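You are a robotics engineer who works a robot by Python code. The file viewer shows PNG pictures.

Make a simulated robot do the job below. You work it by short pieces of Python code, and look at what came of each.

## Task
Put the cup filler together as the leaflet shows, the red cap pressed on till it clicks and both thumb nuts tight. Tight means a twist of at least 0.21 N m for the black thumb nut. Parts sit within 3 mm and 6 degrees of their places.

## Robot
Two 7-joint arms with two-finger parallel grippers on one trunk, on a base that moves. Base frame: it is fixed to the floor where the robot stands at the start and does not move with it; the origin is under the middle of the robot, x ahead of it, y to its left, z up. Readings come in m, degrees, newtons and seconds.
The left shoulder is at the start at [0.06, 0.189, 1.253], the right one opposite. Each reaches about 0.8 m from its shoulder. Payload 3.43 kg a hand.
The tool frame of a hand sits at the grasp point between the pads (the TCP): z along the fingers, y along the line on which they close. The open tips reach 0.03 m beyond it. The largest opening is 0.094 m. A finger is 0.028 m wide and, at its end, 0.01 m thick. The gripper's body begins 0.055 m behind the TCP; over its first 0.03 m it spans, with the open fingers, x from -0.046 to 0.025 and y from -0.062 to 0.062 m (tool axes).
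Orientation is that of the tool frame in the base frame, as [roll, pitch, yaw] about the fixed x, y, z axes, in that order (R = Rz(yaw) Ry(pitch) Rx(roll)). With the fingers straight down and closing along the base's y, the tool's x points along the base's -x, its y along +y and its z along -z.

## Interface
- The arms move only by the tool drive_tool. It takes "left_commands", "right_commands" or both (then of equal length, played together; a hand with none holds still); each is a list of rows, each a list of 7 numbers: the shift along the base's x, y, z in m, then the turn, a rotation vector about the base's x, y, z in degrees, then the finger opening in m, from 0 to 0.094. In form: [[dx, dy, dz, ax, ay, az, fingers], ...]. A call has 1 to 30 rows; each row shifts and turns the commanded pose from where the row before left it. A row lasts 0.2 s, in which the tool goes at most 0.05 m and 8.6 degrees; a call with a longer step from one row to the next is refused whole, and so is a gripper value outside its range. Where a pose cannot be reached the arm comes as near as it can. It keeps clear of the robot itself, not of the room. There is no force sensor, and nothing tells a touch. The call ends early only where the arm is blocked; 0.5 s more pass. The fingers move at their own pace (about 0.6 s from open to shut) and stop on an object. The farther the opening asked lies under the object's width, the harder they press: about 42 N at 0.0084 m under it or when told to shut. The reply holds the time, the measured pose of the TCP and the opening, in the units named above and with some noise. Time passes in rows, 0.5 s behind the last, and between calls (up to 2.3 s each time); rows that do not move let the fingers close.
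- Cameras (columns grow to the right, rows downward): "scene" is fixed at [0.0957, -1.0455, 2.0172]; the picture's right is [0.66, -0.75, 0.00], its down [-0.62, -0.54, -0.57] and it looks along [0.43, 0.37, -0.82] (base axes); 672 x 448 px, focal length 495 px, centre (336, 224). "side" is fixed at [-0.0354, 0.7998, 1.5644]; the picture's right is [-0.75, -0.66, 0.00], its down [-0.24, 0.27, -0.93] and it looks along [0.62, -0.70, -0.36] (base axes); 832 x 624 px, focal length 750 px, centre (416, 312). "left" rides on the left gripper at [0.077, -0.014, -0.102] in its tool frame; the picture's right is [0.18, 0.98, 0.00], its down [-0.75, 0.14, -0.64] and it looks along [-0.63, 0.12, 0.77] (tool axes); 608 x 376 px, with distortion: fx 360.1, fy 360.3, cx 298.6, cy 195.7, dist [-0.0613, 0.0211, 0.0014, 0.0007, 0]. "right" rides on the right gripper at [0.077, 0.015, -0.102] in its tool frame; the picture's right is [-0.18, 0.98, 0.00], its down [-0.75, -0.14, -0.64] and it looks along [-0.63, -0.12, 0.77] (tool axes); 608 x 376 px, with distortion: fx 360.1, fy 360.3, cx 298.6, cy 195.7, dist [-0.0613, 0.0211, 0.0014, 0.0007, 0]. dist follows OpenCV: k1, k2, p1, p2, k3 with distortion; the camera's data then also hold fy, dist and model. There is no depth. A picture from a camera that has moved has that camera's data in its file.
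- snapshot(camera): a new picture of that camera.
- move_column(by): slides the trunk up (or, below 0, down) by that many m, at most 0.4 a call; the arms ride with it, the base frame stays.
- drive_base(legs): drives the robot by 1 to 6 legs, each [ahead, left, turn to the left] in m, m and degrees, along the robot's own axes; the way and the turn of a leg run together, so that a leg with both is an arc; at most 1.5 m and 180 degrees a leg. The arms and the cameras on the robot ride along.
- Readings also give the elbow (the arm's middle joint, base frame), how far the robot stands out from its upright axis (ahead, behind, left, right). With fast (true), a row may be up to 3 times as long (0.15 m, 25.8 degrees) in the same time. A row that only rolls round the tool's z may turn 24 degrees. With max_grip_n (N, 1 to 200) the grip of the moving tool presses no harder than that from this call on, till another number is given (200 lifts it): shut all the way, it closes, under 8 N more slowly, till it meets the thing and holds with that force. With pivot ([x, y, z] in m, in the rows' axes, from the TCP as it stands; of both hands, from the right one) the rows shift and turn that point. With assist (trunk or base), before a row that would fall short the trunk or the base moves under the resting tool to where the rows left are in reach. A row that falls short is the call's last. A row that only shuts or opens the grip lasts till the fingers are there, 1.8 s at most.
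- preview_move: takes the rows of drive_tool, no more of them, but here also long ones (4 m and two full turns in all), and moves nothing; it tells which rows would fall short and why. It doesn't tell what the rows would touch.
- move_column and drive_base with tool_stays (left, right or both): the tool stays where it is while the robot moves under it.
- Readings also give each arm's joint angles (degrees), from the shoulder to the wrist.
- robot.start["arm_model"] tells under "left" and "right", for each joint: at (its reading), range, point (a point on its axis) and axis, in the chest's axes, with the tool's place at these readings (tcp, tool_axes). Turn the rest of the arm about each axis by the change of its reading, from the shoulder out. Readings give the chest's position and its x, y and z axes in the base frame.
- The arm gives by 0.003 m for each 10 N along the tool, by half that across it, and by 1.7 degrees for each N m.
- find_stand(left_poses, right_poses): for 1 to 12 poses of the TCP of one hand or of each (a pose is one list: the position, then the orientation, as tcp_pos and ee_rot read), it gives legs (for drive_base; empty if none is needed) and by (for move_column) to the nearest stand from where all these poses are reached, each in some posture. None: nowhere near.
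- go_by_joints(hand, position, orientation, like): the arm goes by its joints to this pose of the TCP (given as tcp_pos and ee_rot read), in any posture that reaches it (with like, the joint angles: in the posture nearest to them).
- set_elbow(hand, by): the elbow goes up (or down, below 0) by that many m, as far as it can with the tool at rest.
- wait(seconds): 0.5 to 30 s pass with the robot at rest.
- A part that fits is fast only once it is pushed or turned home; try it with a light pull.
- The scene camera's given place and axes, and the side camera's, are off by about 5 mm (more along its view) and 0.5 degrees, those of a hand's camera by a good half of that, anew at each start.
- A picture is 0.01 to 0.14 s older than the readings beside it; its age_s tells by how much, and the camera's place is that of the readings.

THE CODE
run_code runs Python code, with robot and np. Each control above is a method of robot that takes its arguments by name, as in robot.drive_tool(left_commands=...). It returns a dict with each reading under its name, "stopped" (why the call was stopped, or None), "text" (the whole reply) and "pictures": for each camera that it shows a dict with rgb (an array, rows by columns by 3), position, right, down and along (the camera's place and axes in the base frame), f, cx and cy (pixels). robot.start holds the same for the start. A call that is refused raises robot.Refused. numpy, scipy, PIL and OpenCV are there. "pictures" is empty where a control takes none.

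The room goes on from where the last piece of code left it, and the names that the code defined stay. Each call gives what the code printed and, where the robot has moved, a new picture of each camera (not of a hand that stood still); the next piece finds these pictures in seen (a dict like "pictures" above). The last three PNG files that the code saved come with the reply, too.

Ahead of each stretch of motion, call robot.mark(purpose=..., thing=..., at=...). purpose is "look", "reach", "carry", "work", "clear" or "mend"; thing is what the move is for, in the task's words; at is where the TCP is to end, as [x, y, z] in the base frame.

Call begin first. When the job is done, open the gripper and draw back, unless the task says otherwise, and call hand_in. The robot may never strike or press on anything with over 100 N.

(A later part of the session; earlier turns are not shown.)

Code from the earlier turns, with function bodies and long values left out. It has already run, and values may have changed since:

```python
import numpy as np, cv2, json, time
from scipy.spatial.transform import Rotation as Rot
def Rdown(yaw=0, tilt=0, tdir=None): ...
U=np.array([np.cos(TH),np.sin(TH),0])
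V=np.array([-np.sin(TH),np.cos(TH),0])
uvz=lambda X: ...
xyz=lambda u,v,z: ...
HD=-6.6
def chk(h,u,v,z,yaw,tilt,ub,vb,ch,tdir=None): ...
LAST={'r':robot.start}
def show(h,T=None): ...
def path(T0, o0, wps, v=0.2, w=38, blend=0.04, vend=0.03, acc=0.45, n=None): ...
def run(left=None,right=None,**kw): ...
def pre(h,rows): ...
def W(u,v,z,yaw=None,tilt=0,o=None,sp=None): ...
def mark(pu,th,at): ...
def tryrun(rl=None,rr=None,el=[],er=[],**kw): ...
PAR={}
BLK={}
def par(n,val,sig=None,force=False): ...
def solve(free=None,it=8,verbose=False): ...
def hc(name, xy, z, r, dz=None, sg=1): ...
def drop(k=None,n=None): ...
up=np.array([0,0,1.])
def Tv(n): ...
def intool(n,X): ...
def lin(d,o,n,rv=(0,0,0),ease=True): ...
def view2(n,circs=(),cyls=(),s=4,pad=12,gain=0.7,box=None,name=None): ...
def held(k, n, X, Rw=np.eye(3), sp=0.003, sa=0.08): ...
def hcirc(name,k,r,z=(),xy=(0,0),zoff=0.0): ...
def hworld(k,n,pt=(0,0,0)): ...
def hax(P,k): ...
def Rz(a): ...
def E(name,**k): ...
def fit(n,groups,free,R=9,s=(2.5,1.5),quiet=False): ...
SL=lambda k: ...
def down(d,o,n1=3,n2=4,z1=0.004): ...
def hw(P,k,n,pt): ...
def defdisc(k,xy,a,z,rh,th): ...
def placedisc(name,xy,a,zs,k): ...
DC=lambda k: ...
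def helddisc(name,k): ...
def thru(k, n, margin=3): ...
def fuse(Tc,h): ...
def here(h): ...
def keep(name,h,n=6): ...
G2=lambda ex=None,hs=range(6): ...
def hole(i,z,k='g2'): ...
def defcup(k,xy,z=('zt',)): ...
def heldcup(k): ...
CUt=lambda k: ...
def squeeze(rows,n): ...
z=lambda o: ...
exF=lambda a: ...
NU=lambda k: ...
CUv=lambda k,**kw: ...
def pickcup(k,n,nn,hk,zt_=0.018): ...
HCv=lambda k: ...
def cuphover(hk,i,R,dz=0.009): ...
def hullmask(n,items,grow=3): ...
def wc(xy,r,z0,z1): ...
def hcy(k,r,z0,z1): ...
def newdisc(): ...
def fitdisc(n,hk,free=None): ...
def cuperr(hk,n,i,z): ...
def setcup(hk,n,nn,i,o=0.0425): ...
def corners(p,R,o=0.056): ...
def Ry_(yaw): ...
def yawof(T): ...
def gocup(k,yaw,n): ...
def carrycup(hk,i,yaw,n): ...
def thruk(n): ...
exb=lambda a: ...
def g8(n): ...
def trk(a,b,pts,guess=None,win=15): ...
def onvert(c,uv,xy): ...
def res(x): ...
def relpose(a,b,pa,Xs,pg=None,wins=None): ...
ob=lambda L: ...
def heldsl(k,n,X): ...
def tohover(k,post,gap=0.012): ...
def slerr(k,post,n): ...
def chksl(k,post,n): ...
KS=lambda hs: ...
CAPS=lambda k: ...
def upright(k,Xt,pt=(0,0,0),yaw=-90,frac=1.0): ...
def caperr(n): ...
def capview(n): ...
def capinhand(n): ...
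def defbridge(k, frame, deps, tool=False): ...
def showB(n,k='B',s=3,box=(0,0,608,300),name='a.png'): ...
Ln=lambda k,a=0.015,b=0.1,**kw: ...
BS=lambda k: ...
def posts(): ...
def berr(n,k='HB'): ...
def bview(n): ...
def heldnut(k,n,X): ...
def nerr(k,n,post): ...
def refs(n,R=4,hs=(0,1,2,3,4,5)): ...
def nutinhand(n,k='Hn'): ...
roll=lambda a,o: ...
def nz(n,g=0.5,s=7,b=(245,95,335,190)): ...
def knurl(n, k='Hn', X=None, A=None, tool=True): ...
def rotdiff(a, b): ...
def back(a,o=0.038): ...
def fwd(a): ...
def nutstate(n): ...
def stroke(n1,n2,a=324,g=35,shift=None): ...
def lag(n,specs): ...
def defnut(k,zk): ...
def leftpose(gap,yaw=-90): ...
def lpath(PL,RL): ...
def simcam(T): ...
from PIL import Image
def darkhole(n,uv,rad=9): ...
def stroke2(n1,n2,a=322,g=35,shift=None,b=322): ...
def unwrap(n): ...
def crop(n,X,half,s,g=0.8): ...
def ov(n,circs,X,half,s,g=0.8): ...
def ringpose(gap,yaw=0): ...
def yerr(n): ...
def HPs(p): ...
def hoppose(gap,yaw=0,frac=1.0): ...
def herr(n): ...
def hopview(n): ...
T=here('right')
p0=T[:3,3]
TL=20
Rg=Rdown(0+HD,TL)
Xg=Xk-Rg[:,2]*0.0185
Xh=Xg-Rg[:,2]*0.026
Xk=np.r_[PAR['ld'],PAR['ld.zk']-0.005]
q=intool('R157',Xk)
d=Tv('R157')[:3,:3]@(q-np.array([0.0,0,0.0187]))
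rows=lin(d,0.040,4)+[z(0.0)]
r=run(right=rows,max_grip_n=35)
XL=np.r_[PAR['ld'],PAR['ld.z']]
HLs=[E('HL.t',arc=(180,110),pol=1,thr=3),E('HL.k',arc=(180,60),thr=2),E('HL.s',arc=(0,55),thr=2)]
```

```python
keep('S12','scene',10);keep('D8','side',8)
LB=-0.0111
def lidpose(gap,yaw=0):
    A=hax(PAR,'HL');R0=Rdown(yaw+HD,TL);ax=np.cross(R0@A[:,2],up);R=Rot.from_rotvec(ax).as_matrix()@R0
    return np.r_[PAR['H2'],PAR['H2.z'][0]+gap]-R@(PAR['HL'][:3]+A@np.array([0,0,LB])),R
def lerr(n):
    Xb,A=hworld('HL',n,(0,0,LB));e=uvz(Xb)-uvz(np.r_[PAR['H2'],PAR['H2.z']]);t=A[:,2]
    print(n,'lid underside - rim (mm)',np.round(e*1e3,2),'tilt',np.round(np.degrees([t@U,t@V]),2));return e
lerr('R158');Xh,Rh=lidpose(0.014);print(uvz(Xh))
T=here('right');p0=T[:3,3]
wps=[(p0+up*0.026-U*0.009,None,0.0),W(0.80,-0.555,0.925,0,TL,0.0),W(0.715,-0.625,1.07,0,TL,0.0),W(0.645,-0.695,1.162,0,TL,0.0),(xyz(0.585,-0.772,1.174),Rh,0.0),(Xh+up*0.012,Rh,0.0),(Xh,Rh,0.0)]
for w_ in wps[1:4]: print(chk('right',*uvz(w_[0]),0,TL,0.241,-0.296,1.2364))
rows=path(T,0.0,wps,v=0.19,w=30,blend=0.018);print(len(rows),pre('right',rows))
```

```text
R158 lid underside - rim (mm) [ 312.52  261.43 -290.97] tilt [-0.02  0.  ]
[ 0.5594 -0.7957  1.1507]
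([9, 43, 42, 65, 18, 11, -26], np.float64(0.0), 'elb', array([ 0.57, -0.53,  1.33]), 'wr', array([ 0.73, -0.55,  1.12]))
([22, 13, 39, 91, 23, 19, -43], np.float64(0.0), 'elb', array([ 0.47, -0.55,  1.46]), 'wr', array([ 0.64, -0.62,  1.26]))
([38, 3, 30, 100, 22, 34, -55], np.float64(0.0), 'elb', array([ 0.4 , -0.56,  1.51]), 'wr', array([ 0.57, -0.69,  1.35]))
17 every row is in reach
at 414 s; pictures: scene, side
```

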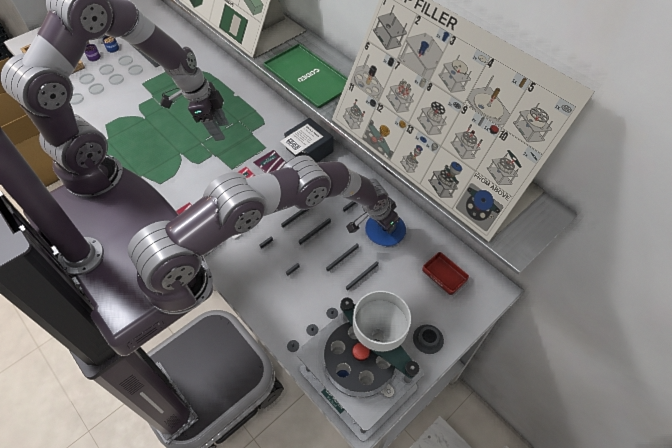

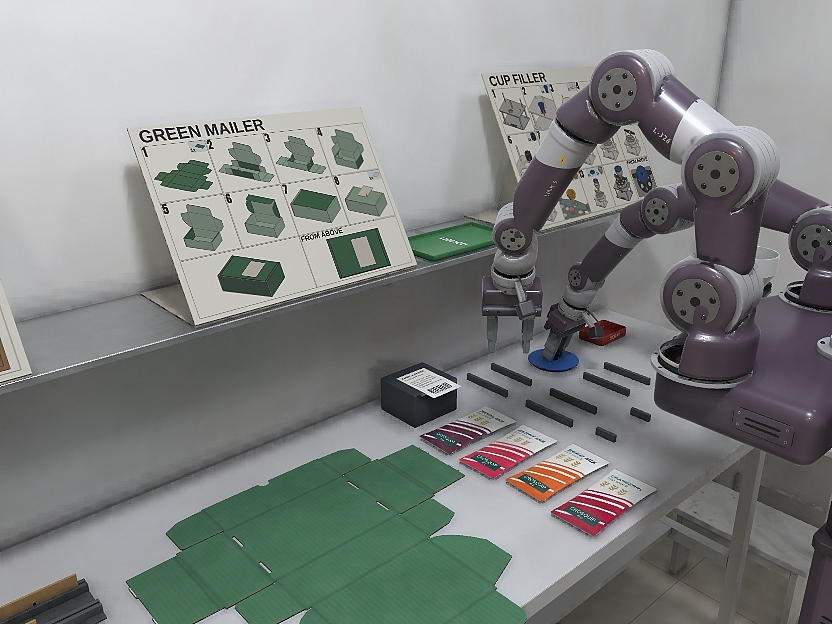

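```python
wps=[(p0+up*0.026-U*0.009,None,0.0),W(0.805,-0.575,0.925,0,TL,0.0),W(0.715,-0.638,1.07,0,TL,0.0),W(0.648,-0.695,1.162,0,TL,0.0),(xyz(0.585,-0.772,1.174),Rh,0.0),(Xh+up*0.012,Rh,0.0),(Xh,Rh,0.0)]
rows=path(T,0.0,wps,v=0.18,w=30,blend=0.018)
mark('carry','blue lid onto the hopper',lidpose(-0.008)[0])
tryrun(None,rows,max_grip_n=35);print(LAST['r']['stopped'])
keep('R159','right');keep('S13','scene',10);keep('D9','side',8)
for b in [b for b in BLK if b[0].startswith('HL.')]: drop(*b)
fit('R159',[HLs],['HL'],R=3);print(PAR['HL']);lerr('R159')
view2('R159',['HL.t','HL.k','HL.s','H2.to','H2.ti'],[],s=4,box=(100,0,480,230),name='a.png')
Xc=np.r_[PAR['H2'],1.09]
Image.fromarray(np.vstack([np.hstack([crop('S12',Xc,45,9,1),crop('S13',Xc,45,9,1)]),np.hstack([crop('D8',Xc,45,9,1),crop('D9',Xc,45,9,1)])])).save('b.png')
```

```text
right uvz [ 0.5581 -0.797   1.1495] rot [  0.15 -20.22  -0.01] open 0.0266 q [58.1, 2.7, 38.7, 88.9, 26.3, 42.1, -77.5] chest [0.2055, -0.3189, 1.2356]
None
R159 [[0.0, 0.0]] {'HL.t': (63, 0.09), 'HL.k': (29, 0.18), 'HL.s': (23, 0.14)}
[ 0.007   0.0001  0.0339 -0.0005 -0.0025]
R159 lid underside - rim (mm) [-1.28 -1.01 12.83] tilt [-0.06 -0.36]
at 418 s; pictures: scene, right, side, a.png, b.png
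```

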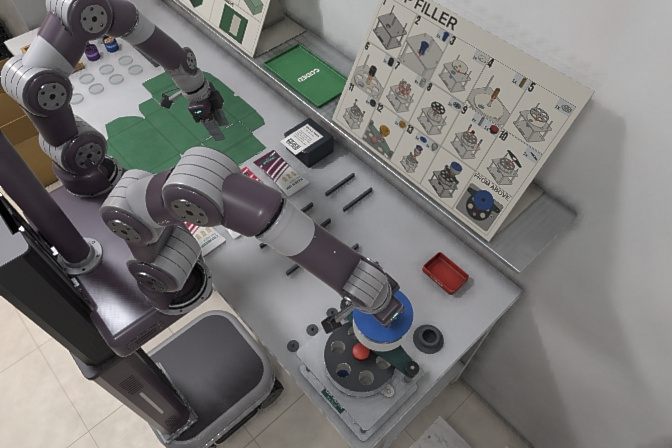

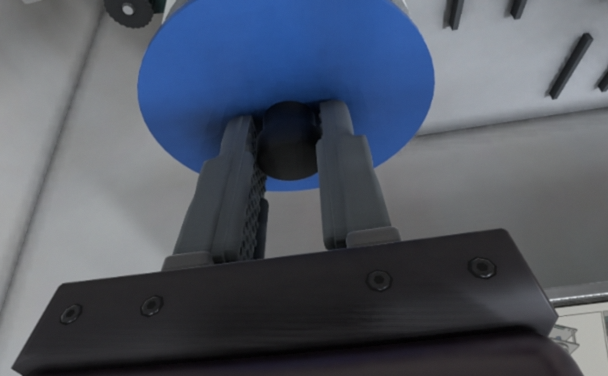

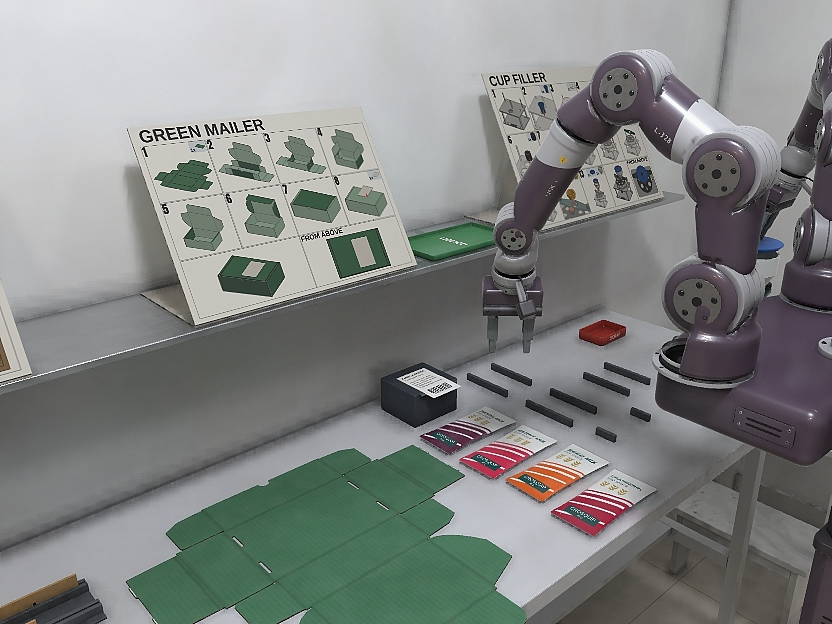

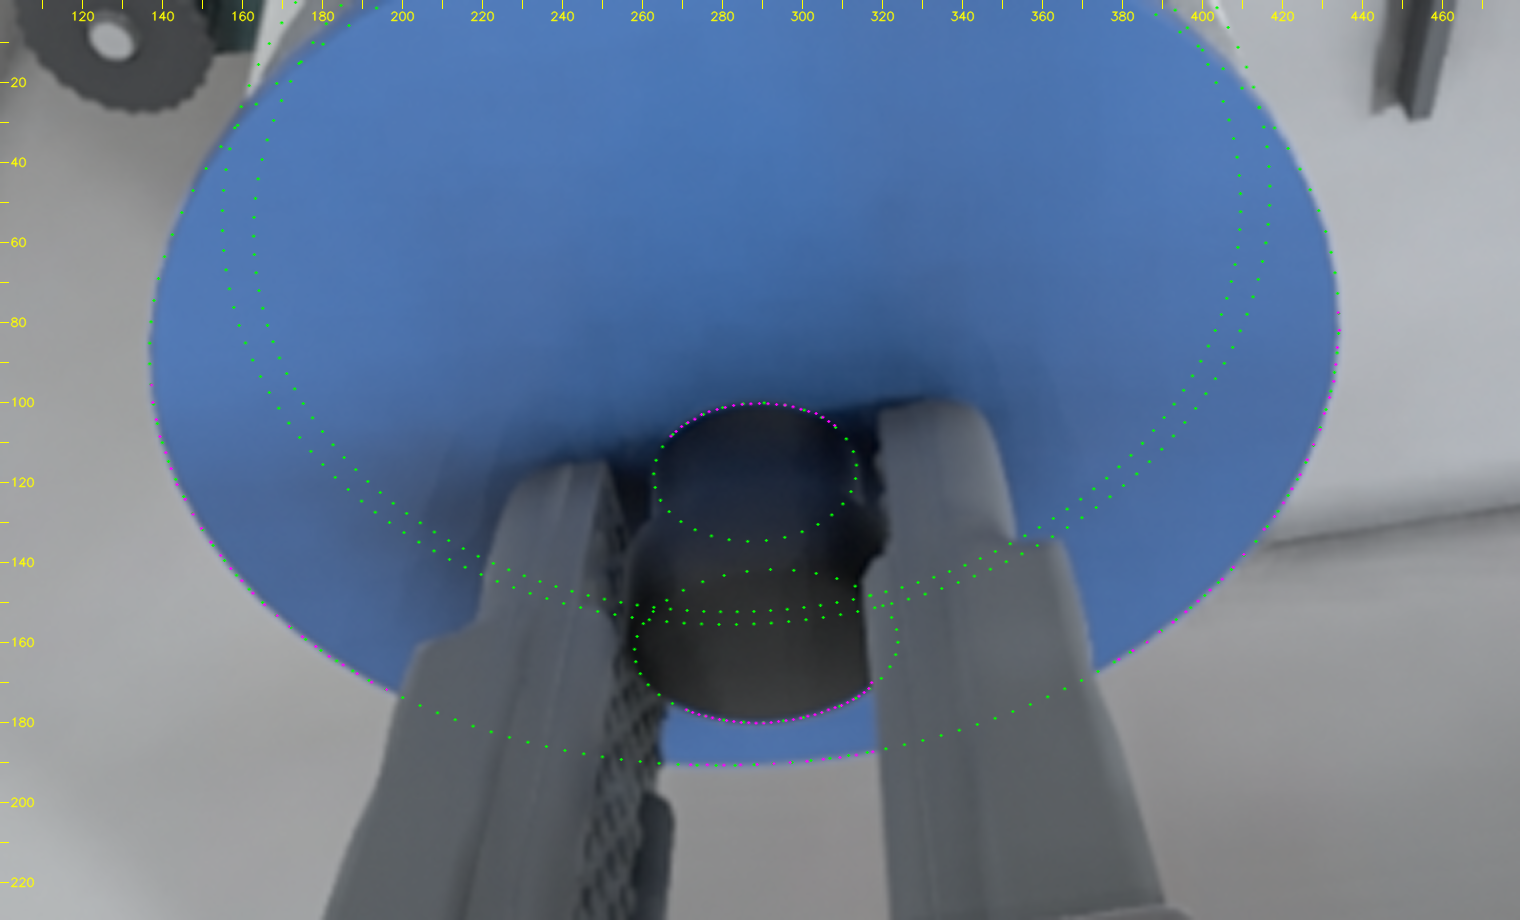

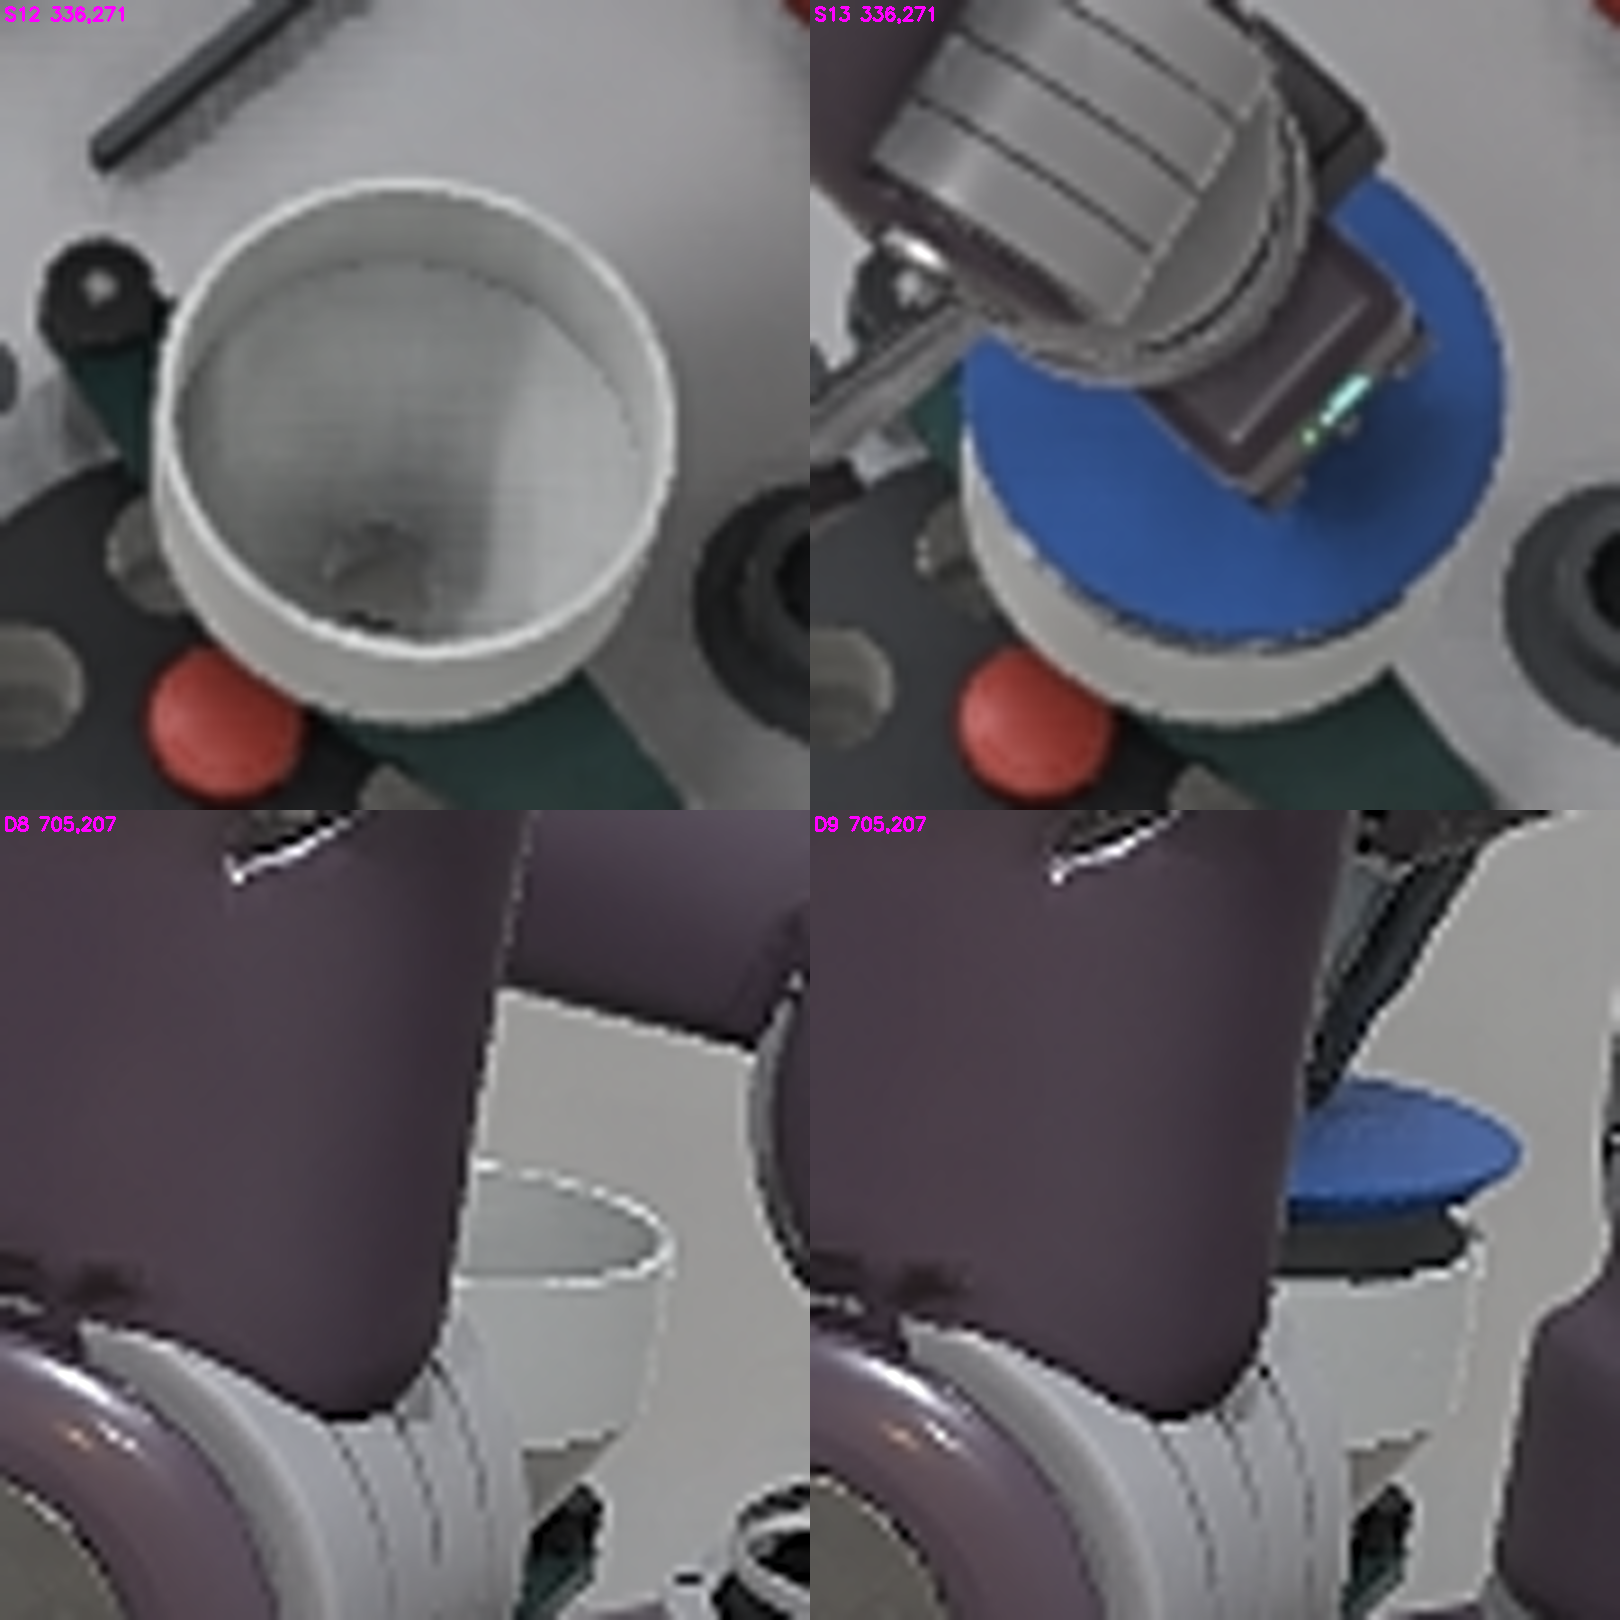

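```python
fit('R159',[[E('pR.t',thr=4,pol=-1)]],['vd.R159'],R=4);print(PAR['vd.R159'])
lerr('R159')
view2('R159',['pR.t','H2.to','H2.ti','HL.t'],[],s=12,box=(110,0,200,40),name='a.png')
view2('R159',['H2.to','H2.ti','HL.t'],[],s=12,box=(375,0,430,40),name='b.png')
# scene camera: rim before, lid now
par('tmpH',PAR['H2'].copy(),[0.005,0.005],force=True);hc('tH.to','tmpH','H2.z','hp.ro');hc('tH.ti','tmpH','H2.z','hp.ri')
fit('S12',[[E('tH.to',arc=(180,80),pol=-1,thr=3),E('tH.ti',pol=1,thr=3)]],['tmpH'],R=2)
Xl,_=hworld('HL','R159');par('tmpL',Xl[:2].copy(),[0.005,0.005],force=True);par('tmpL.z',np.array([Xl[2]]),[0.0001],force=True);hc('tL.t','tmpL','tmpL.z','ld.r')
fit('S13',[[E('tL.t',thr=6,pol=1)]],['tmpL'],R=2)
print('scene: rim off model',(uvz(np.r_[PAR['tmpH'],0])-uvz(np.r_[PAR['H2'],0]))*1e3,'lid - rim',(uvz(np.r_[PAR['tmpL'],0])-uvz(np.r_[PAR['tmpH'],0]))*1e3)
view2('S13',['tL.t'],[],s=12,box=(345,280,420,355),name='c.png')
```

```text
R159 [[1.0, 1.0]] {'pR.t': (16, 0.15)}
[ 0.0007 -0.0003  0.      0.0001  0.0004  0.0002]
R159 lid underside - rim (mm) [-1.97 -1.29 12.56] tilt [-0.04 -0.36]
S12 [[0.0, -0.5]] {'tH.to': (39, 0.08), 'tH.ti': (83, 0.17)}
S13 [[0.5, 1.0]] {'tL.t': (63, 0.77)}
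scene: rim off model [ 0.3377 -0.1975  0.    ] lid - rim [-2.4993 -2.1028  0.    ]
at 418 s; pictures: a.png, b.png, c.png
```

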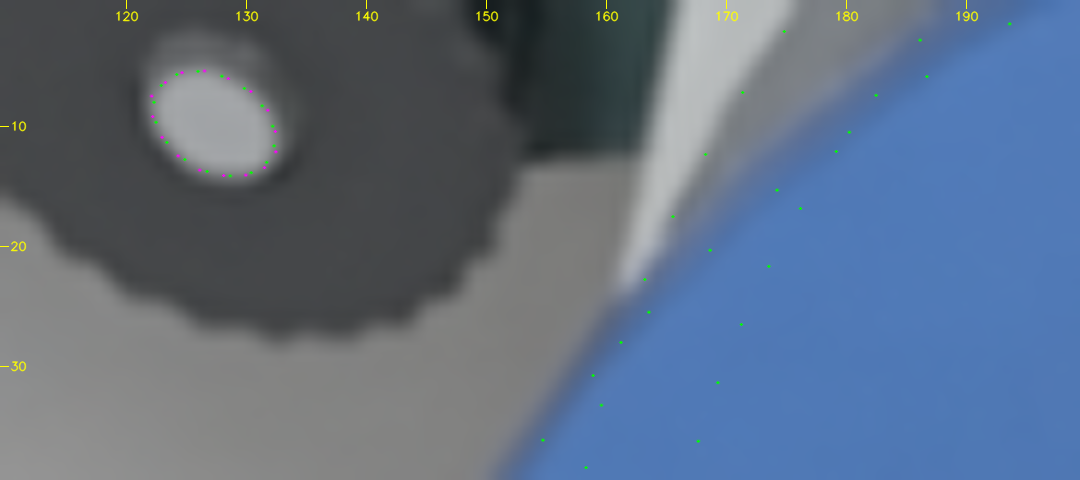

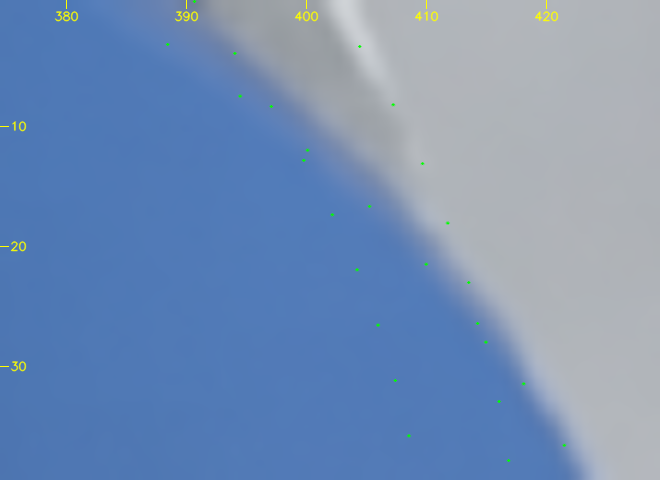

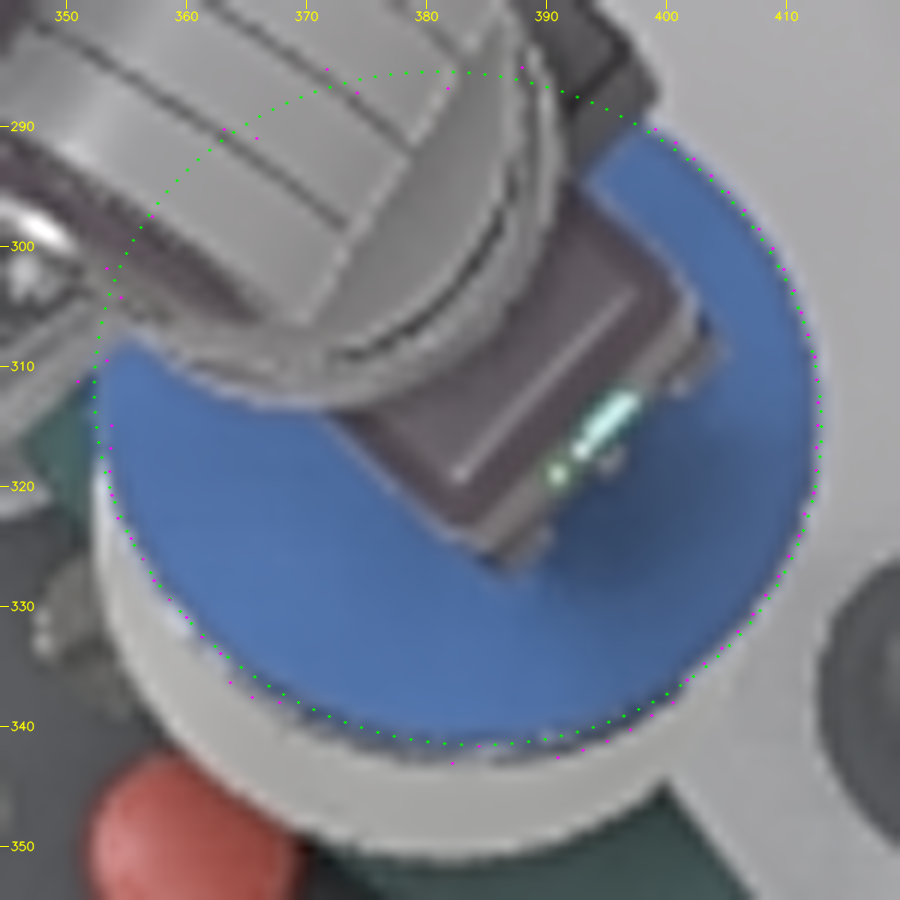

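```python
e=lerr('R159');_,A=hworld('HL','R159');rv=np.degrees(np.cross(A[:,2],up))*0.7
d=U*0.0018+V*0.0012-up*(e[2]-0.0022)
r=run(right=lin(d,0.0,4,rv=rv),max_grip_n=35);show('right');print(r['stopped'])
def lidview(n):
    keep(n,'right')
    for b in [b for b in BLK if b[0].startswith('HL.')]: drop(*b)
    fit(n,[HLs],['HL'],R=3);print(PAR['HL']);lerr(n)
    fit(n,[[E('pR.t',thr=4,pol=-1)]],['vd.'+n],R=4);return lerr(n)
lidview('R160')
view2('R160',['pR.t','H2.to','H2.cb','HL.t'],[],s=4,box=(80,0,480,120),name='a.png')
```

```text
R159 lid underside - rim (mm) [-1.97 -1.29 12.56] tilt [-0.04 -0.36]
right uvz [ 0.5604 -0.7948  1.1418] rot [ -0.15 -20.57   0.12] open 0.0266 q [57.7, 2.7, 39.8, 89.3, 27.4, 40.3, -78.5] chest [0.2055, -0.3189, 1.2356]
None
R160 [[0.0, 0.0]] {'HL.t': (64, 0.12), 'HL.k': (29, 0.2), 'HL.s': (23, 0.2)}
[ 0.007   0.0001  0.034  -0.0007 -0.0024]
R160 lid underside - rim (mm) [1.24 0.99 5.13] tilt [-0.4  -0.07]
R160 [[1.0, 1.5]] {'pR.t': (16, 0.13)}
R160 lid underside - rim (mm) [0.27 0.66 4.75] tilt [-0.38 -0.07]
at 419 s; pictures: scene, right, side, a.png
```

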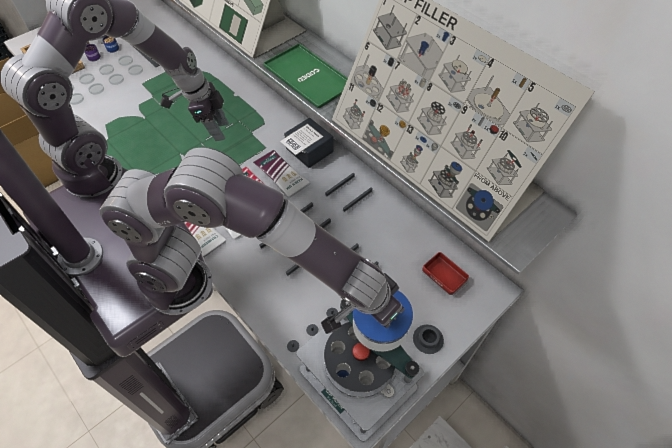

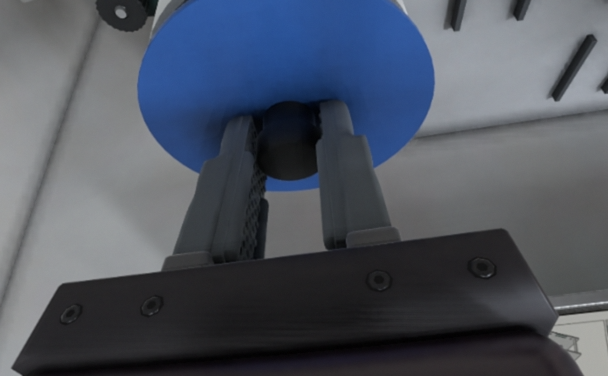

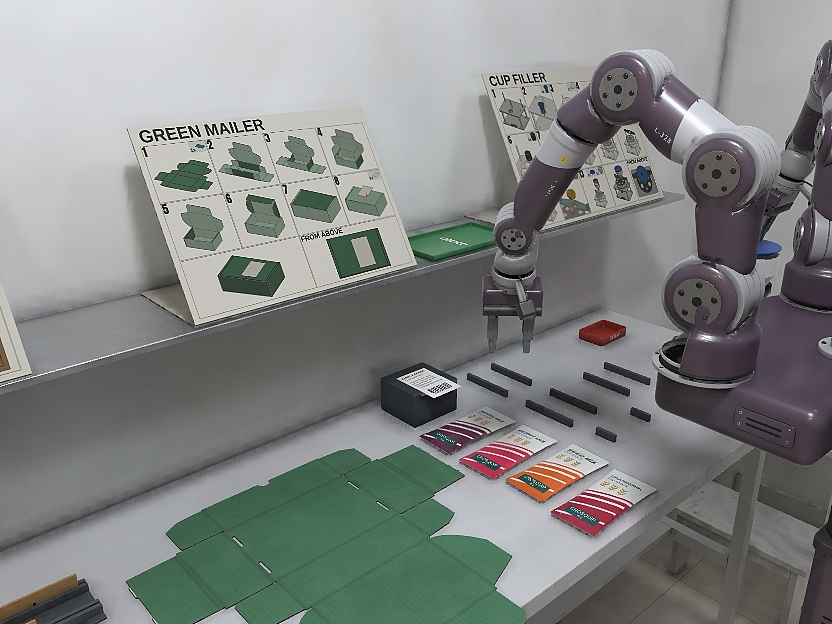

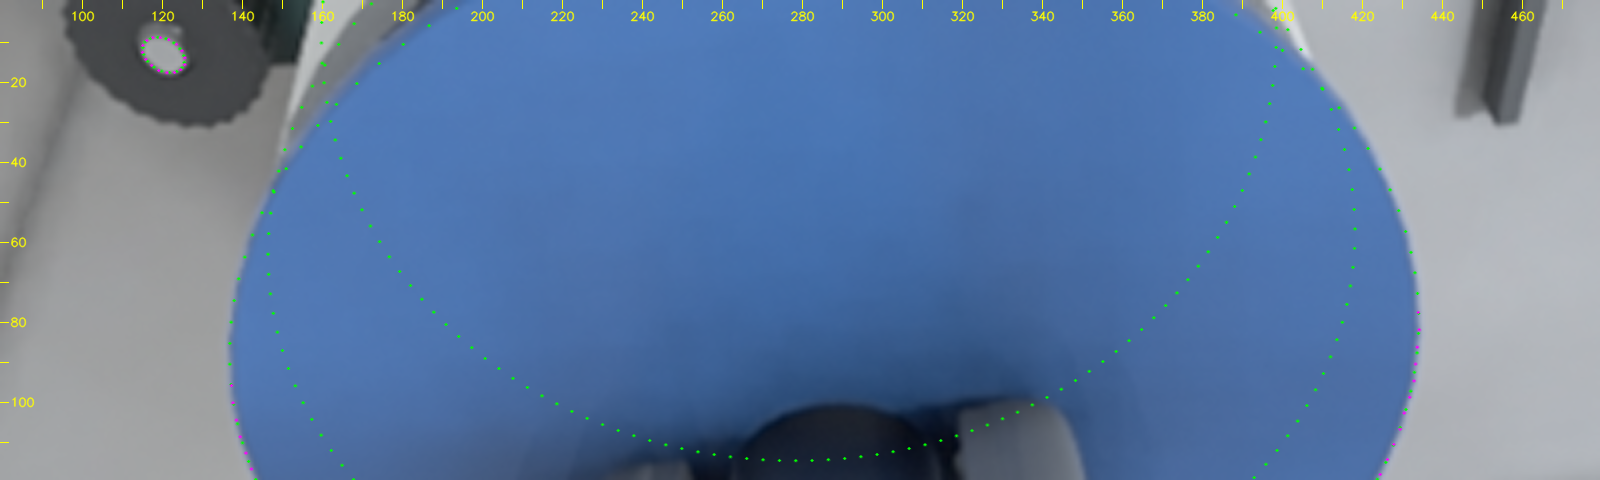

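```python
d=-U*0.0001-V*0.0004-up*0.0082
r=run(right=lin(d,0.0,4),max_grip_n=35);show('right');print(r['stopped'])
lidview('R161');keep('D10','side',8);keep('S14','scene',8)
view2('R161',['pR.t','H2.to','H2.cb','HL.t'],[],s=4,box=(80,0,480,120),name='a.png')
Image.fromarray(np.hstack([crop('S14',Xc,45,9,1),crop('D10',Xc,45,9,1)])).save('b.png')
```

```text
right uvz [ 0.5612 -0.7957  1.1322] rot [ -0.18 -20.5    0.18] open 0.0266 q [57.7, 3.5, 40.6, 89.1, 28.2, 39.0, -79.6] chest [0.2055, -0.319, 1.2356]
None
R161 [[0.0, 0.0]] {'HL.t': (64, 0.12), 'HL.k': (29, 0.19), 'HL.s': (23, 0.2)}
[ 0.007   0.0001  0.0339 -0.0007 -0.0024]
R161 lid underside - rim (mm) [ 1.99 -0.01 -4.51] tilt [-0.34 -0.04]
R161 [[1.5, 2.0]] {'pR.t': (16, 0.15)}
R161 lid underside - rim (mm) [ 0.79 -0.51 -4.95] tilt [-0.31 -0.03]
at 421 s; pictures: scene, right, side, a.png, b.png
```

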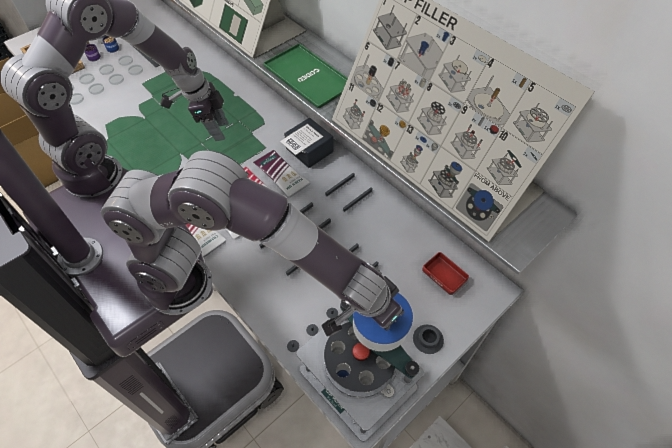

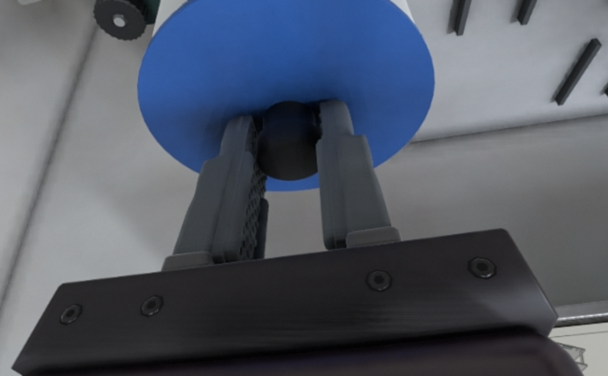

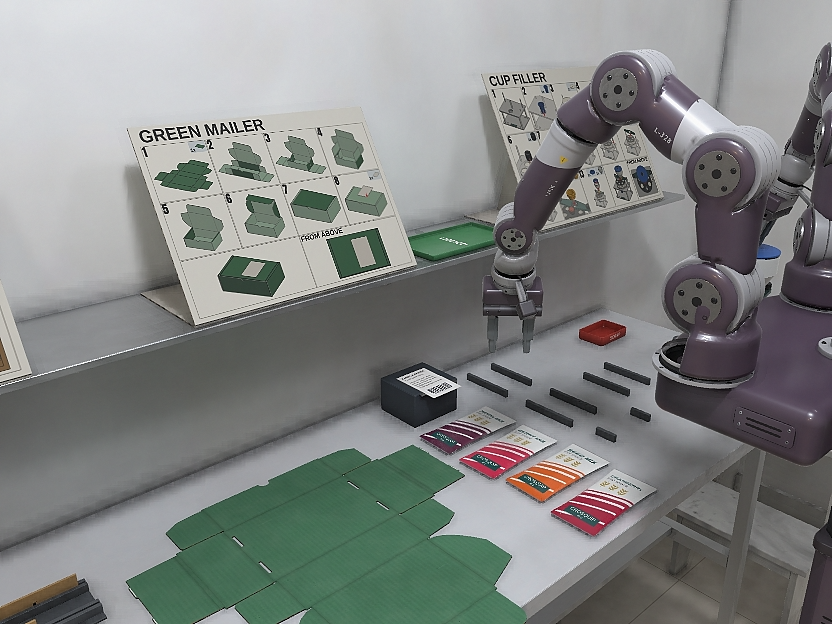

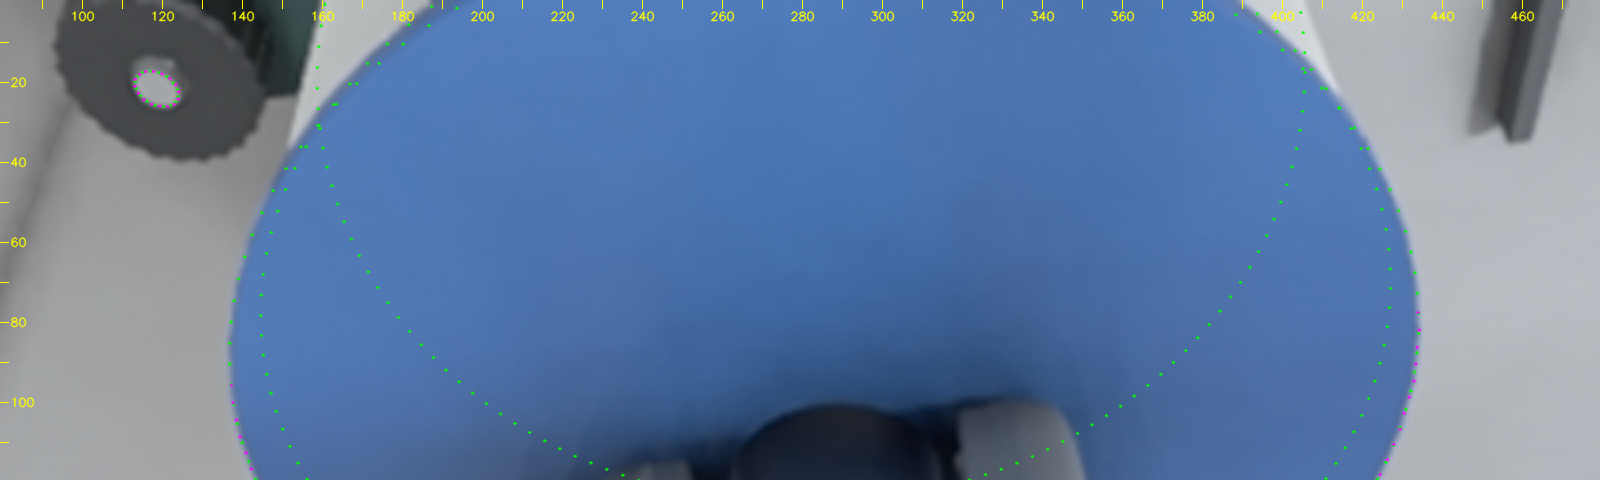

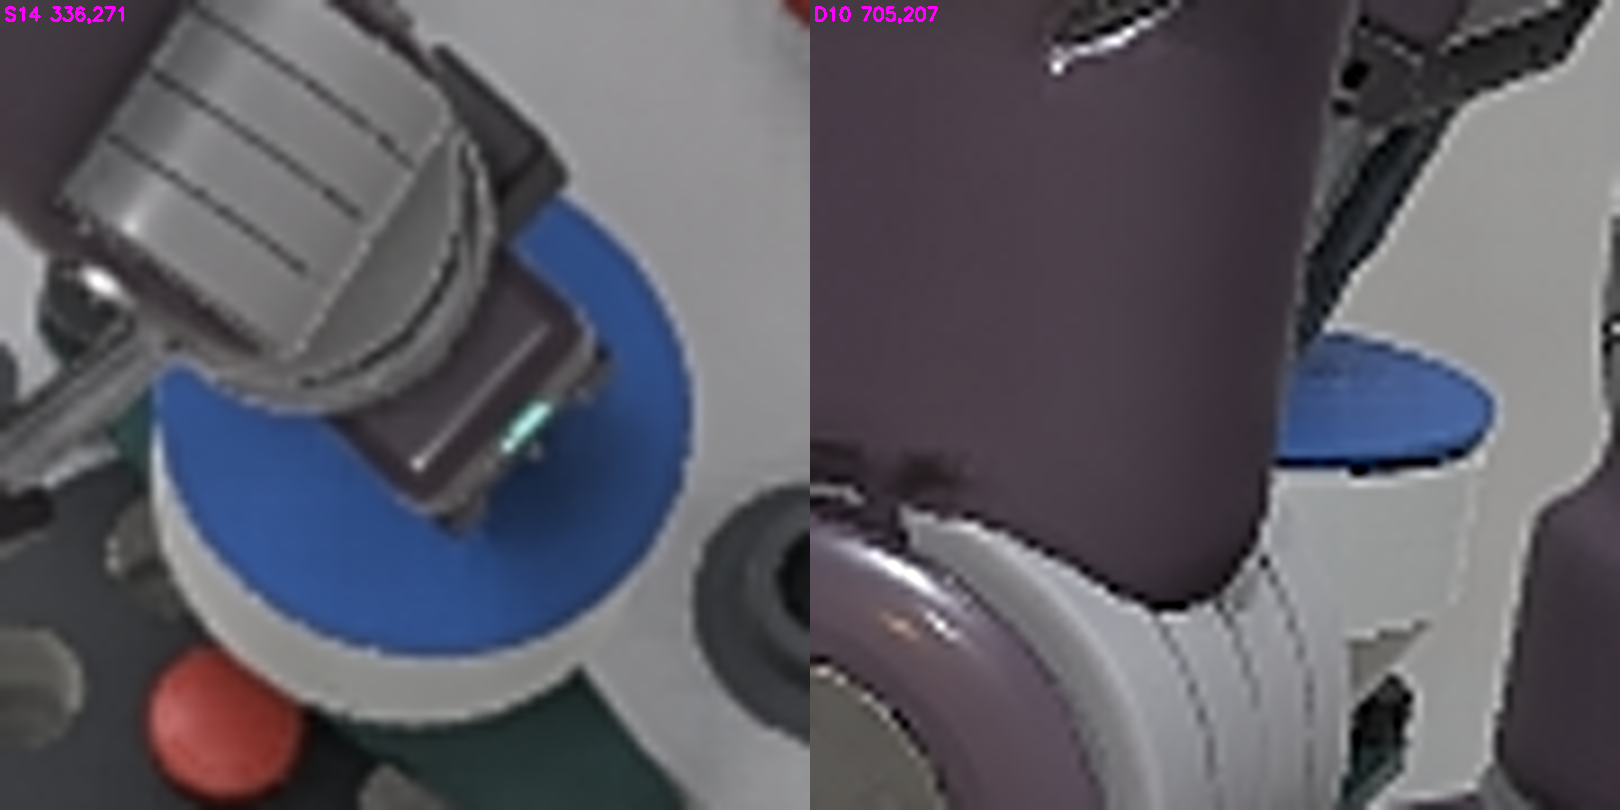

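```python
d=-U*0.0004+V*0.0003-up*0.0065
r=run(right=lin(d,0.0,4),max_grip_n=35);show('right');print(r['stopped'])
lidview('R162');keep('D11','side',8)
Xl,_=hworld('HL','R162');print('lid top over rim (mm)',(Xl[2]-PAR['H2.z'][0])*1e3)
view2('R162',['pR.t','H2.to','H2.cb','HL.t'],[],s=4,box=(80,0,480,120),name='a.png')
Image.fromarray(np.hstack([crop('D10',Xc,45,9,1),crop('D11',Xc,45,9,1)])).save('b.png')
```

```text
right uvz [ 0.5609 -0.7942  1.1278] rot [ -0.23 -20.54   0.19] open 0.0266 q [57.7, 3.7, 41.1, 89.1, 28.5, 38.4, -80.0] chest [0.2055, -0.3181, 1.2363]
None
R162 [[0.0, 0.0]] {'HL.t': (65, 0.1), 'HL.k': (29, 0.21), 'HL.s': (23, 0.14)}
[0.0071 0.0001 0.0339 0.0001 0.0043]
R162 lid underside - rim (mm) [ 1.61  1.5  -8.85] tilt [0.01 0.01]
R162 [[2.5, 1.5]] {'pR.t': (16, 0.11)}
R162 lid underside - rim (mm) [ 0.43  0.57 -9.03] tilt [0.04 0.03]
lid top over rim (mm) 2.074555809328915
at 421 s; pictures: scene, right, side, a.png, b.png
```

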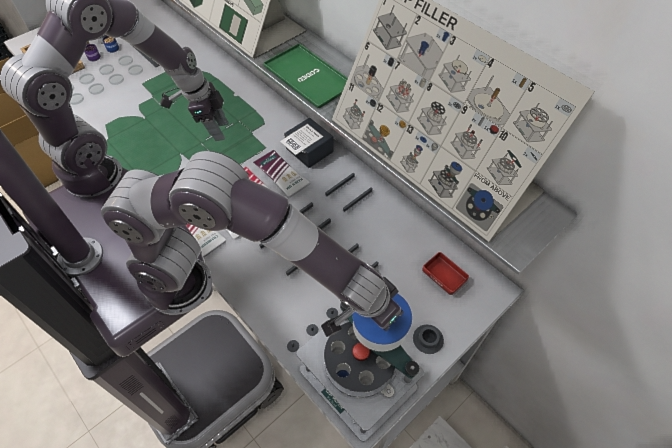

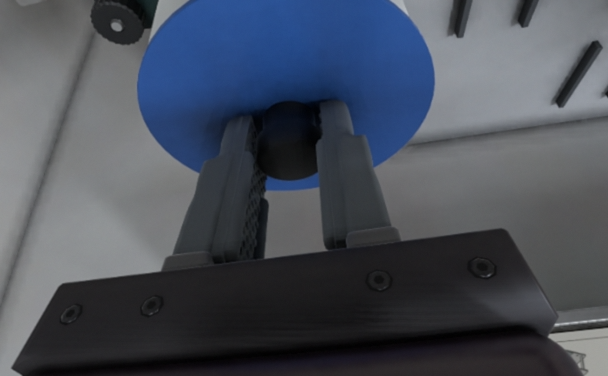

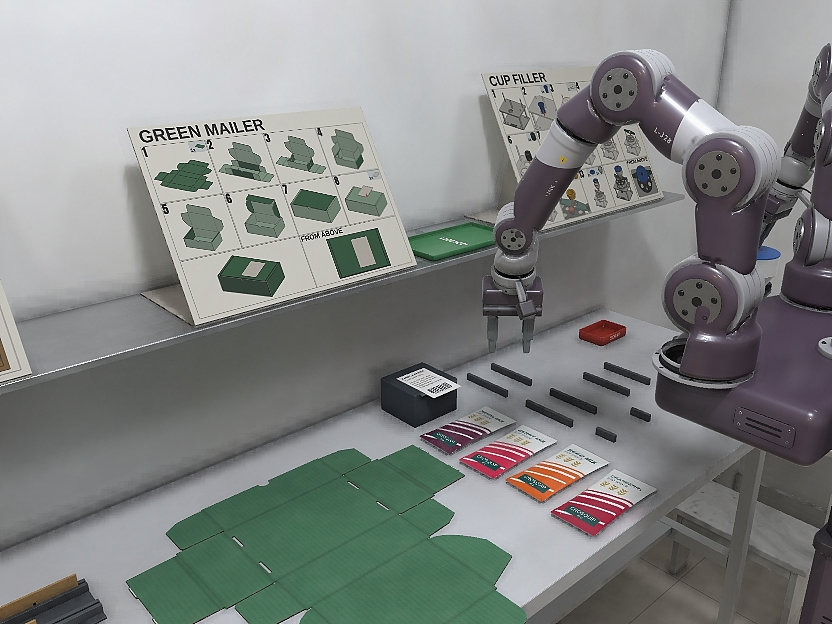

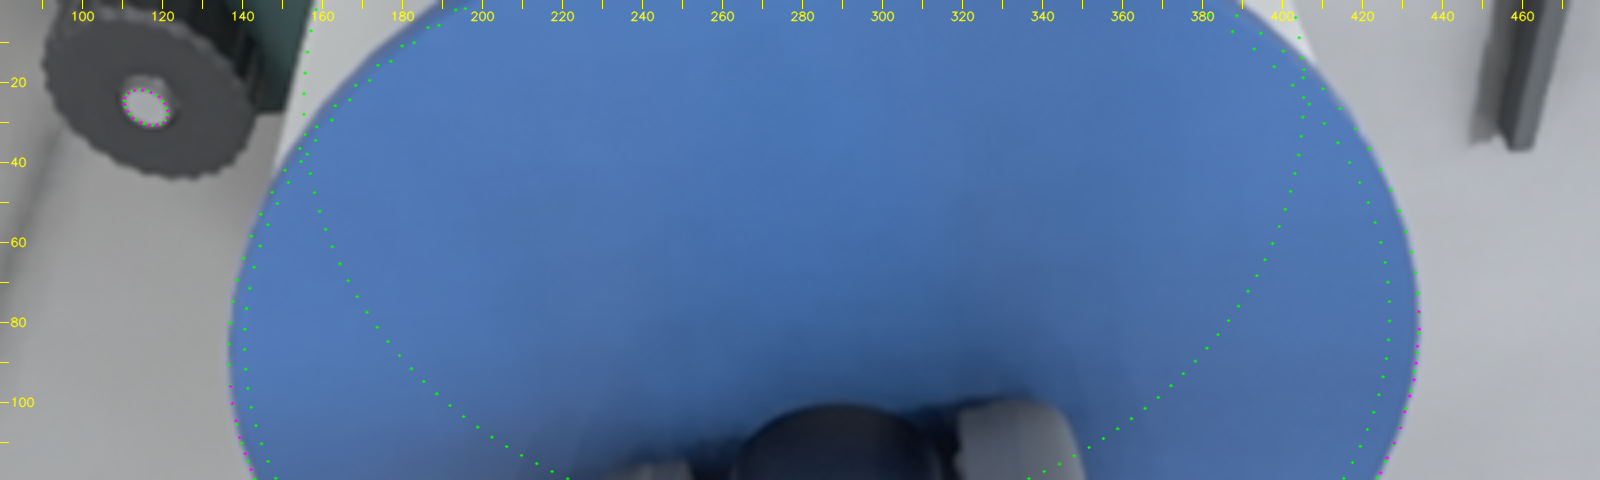

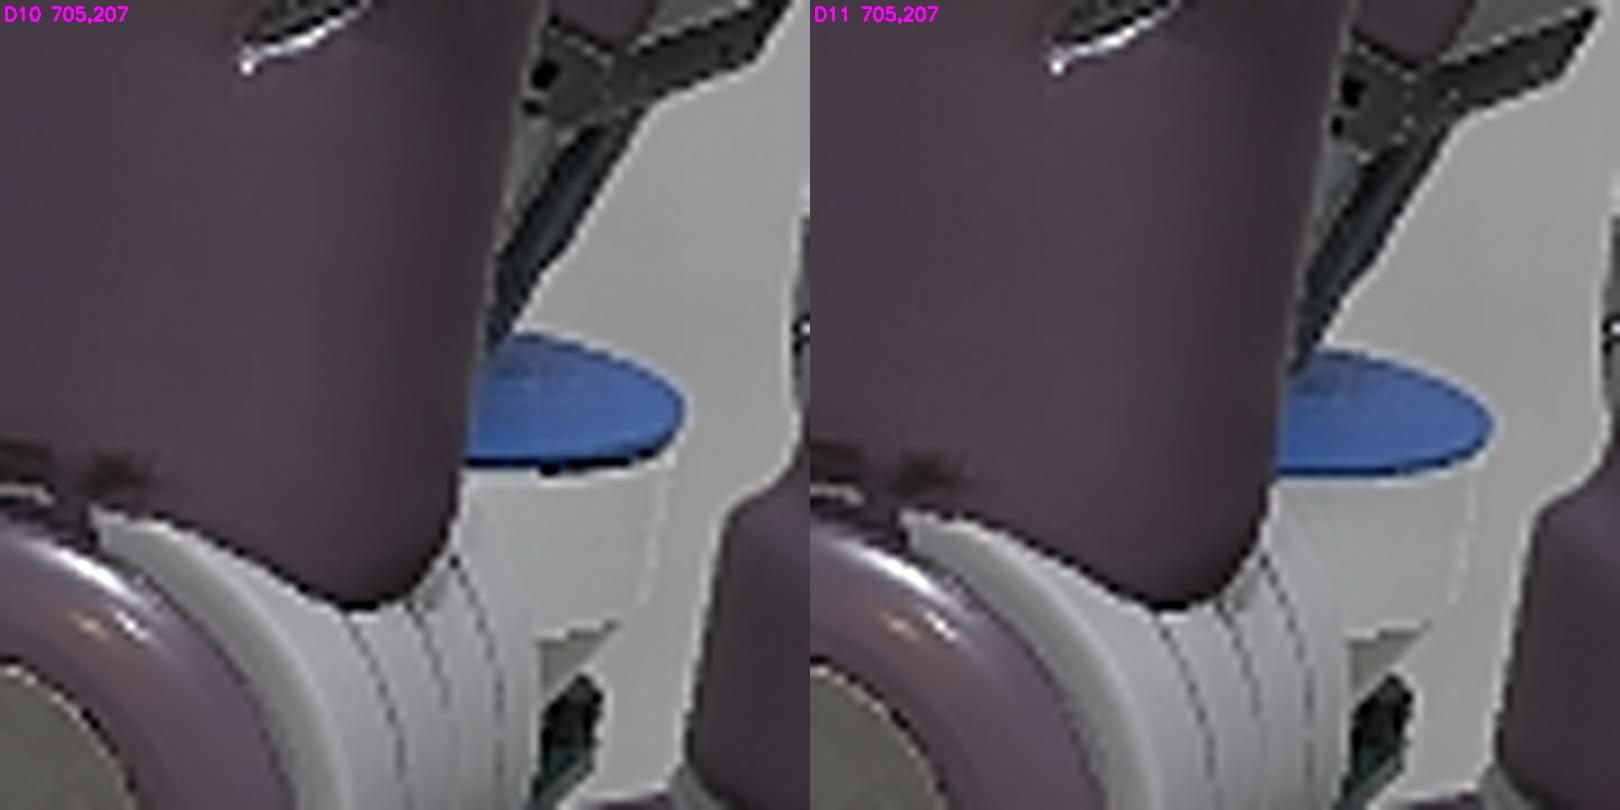

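```python
T=here('right');p0=T[:3,3]
for a in [(0.575,-0.70,1.175,-25,20),(0.59,-0.57,1.15,-70,25)]: print(chk('right',*a,0.241,-0.296,1.2363))
rows=[z(0.05),z(0.05)]+path(T,0.05,[(p0-T[:3,2]*0.038,None,0.05,0.1),W(0.572,-0.70,1.172,-28,21,0.07),W(0.59,-0.57,1.15,-70,25,0.085)],v=0.18,w=36,blend=0.015)
print(len(rows))
mark('clear','blue lid: let go and draw back',xyz(0.59,-0.57,1.15))
tryrun(None,rows);print(LAST['r']['stopped'])
keep('R163','right');keep('S15','scene',10);keep('D12','side',8)
par('L2',PAR['H2'].copy(),[0.003,0.003],force=True);par('L2.z',PAR['H2.z']+0.002,[0.003],force=True);hc('L2.t','L2','L2.z','ld.r')
view2('R163',['L2.t','H2.cb','pL.t','pR.t','K.rim','Y.to'],[],s=3,box=(0,0,608,376),name='a.png')
Image.fromarray(np.hstack([crop('S12',xyz(0.52,-0.795,0.98),85,5,0.9),crop('S15',xyz(0.52,-0.795,0.98),85,5,0.9)])).save('b.png')
```

```text
([42, -7, 26, 116, 13, 27, -27], np.float64(0.0), 'elb', array([ 0.35, -0.53,  1.53]), 'wr', array([ 0.51, -0.67,  1.37]))
([1, -18, 45, 111, -39, 39, 99], np.float64(0.0), 'elb', array([ 0.35, -0.48,  1.51]), 'wr', array([ 0.56, -0.49,  1.34]))
15
right uvz [ 0.5897 -0.57    1.1499] rot [ -0.07 -24.9  -69.87] open 0.0849 q [0.9, -17.8, 45.0, 110.5, -38.4, 39.1, 97.5] chest [0.2058, -0.3178, 1.2362]
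None
at 425 s; pictures: scene, right, side, a.png, b.png
```

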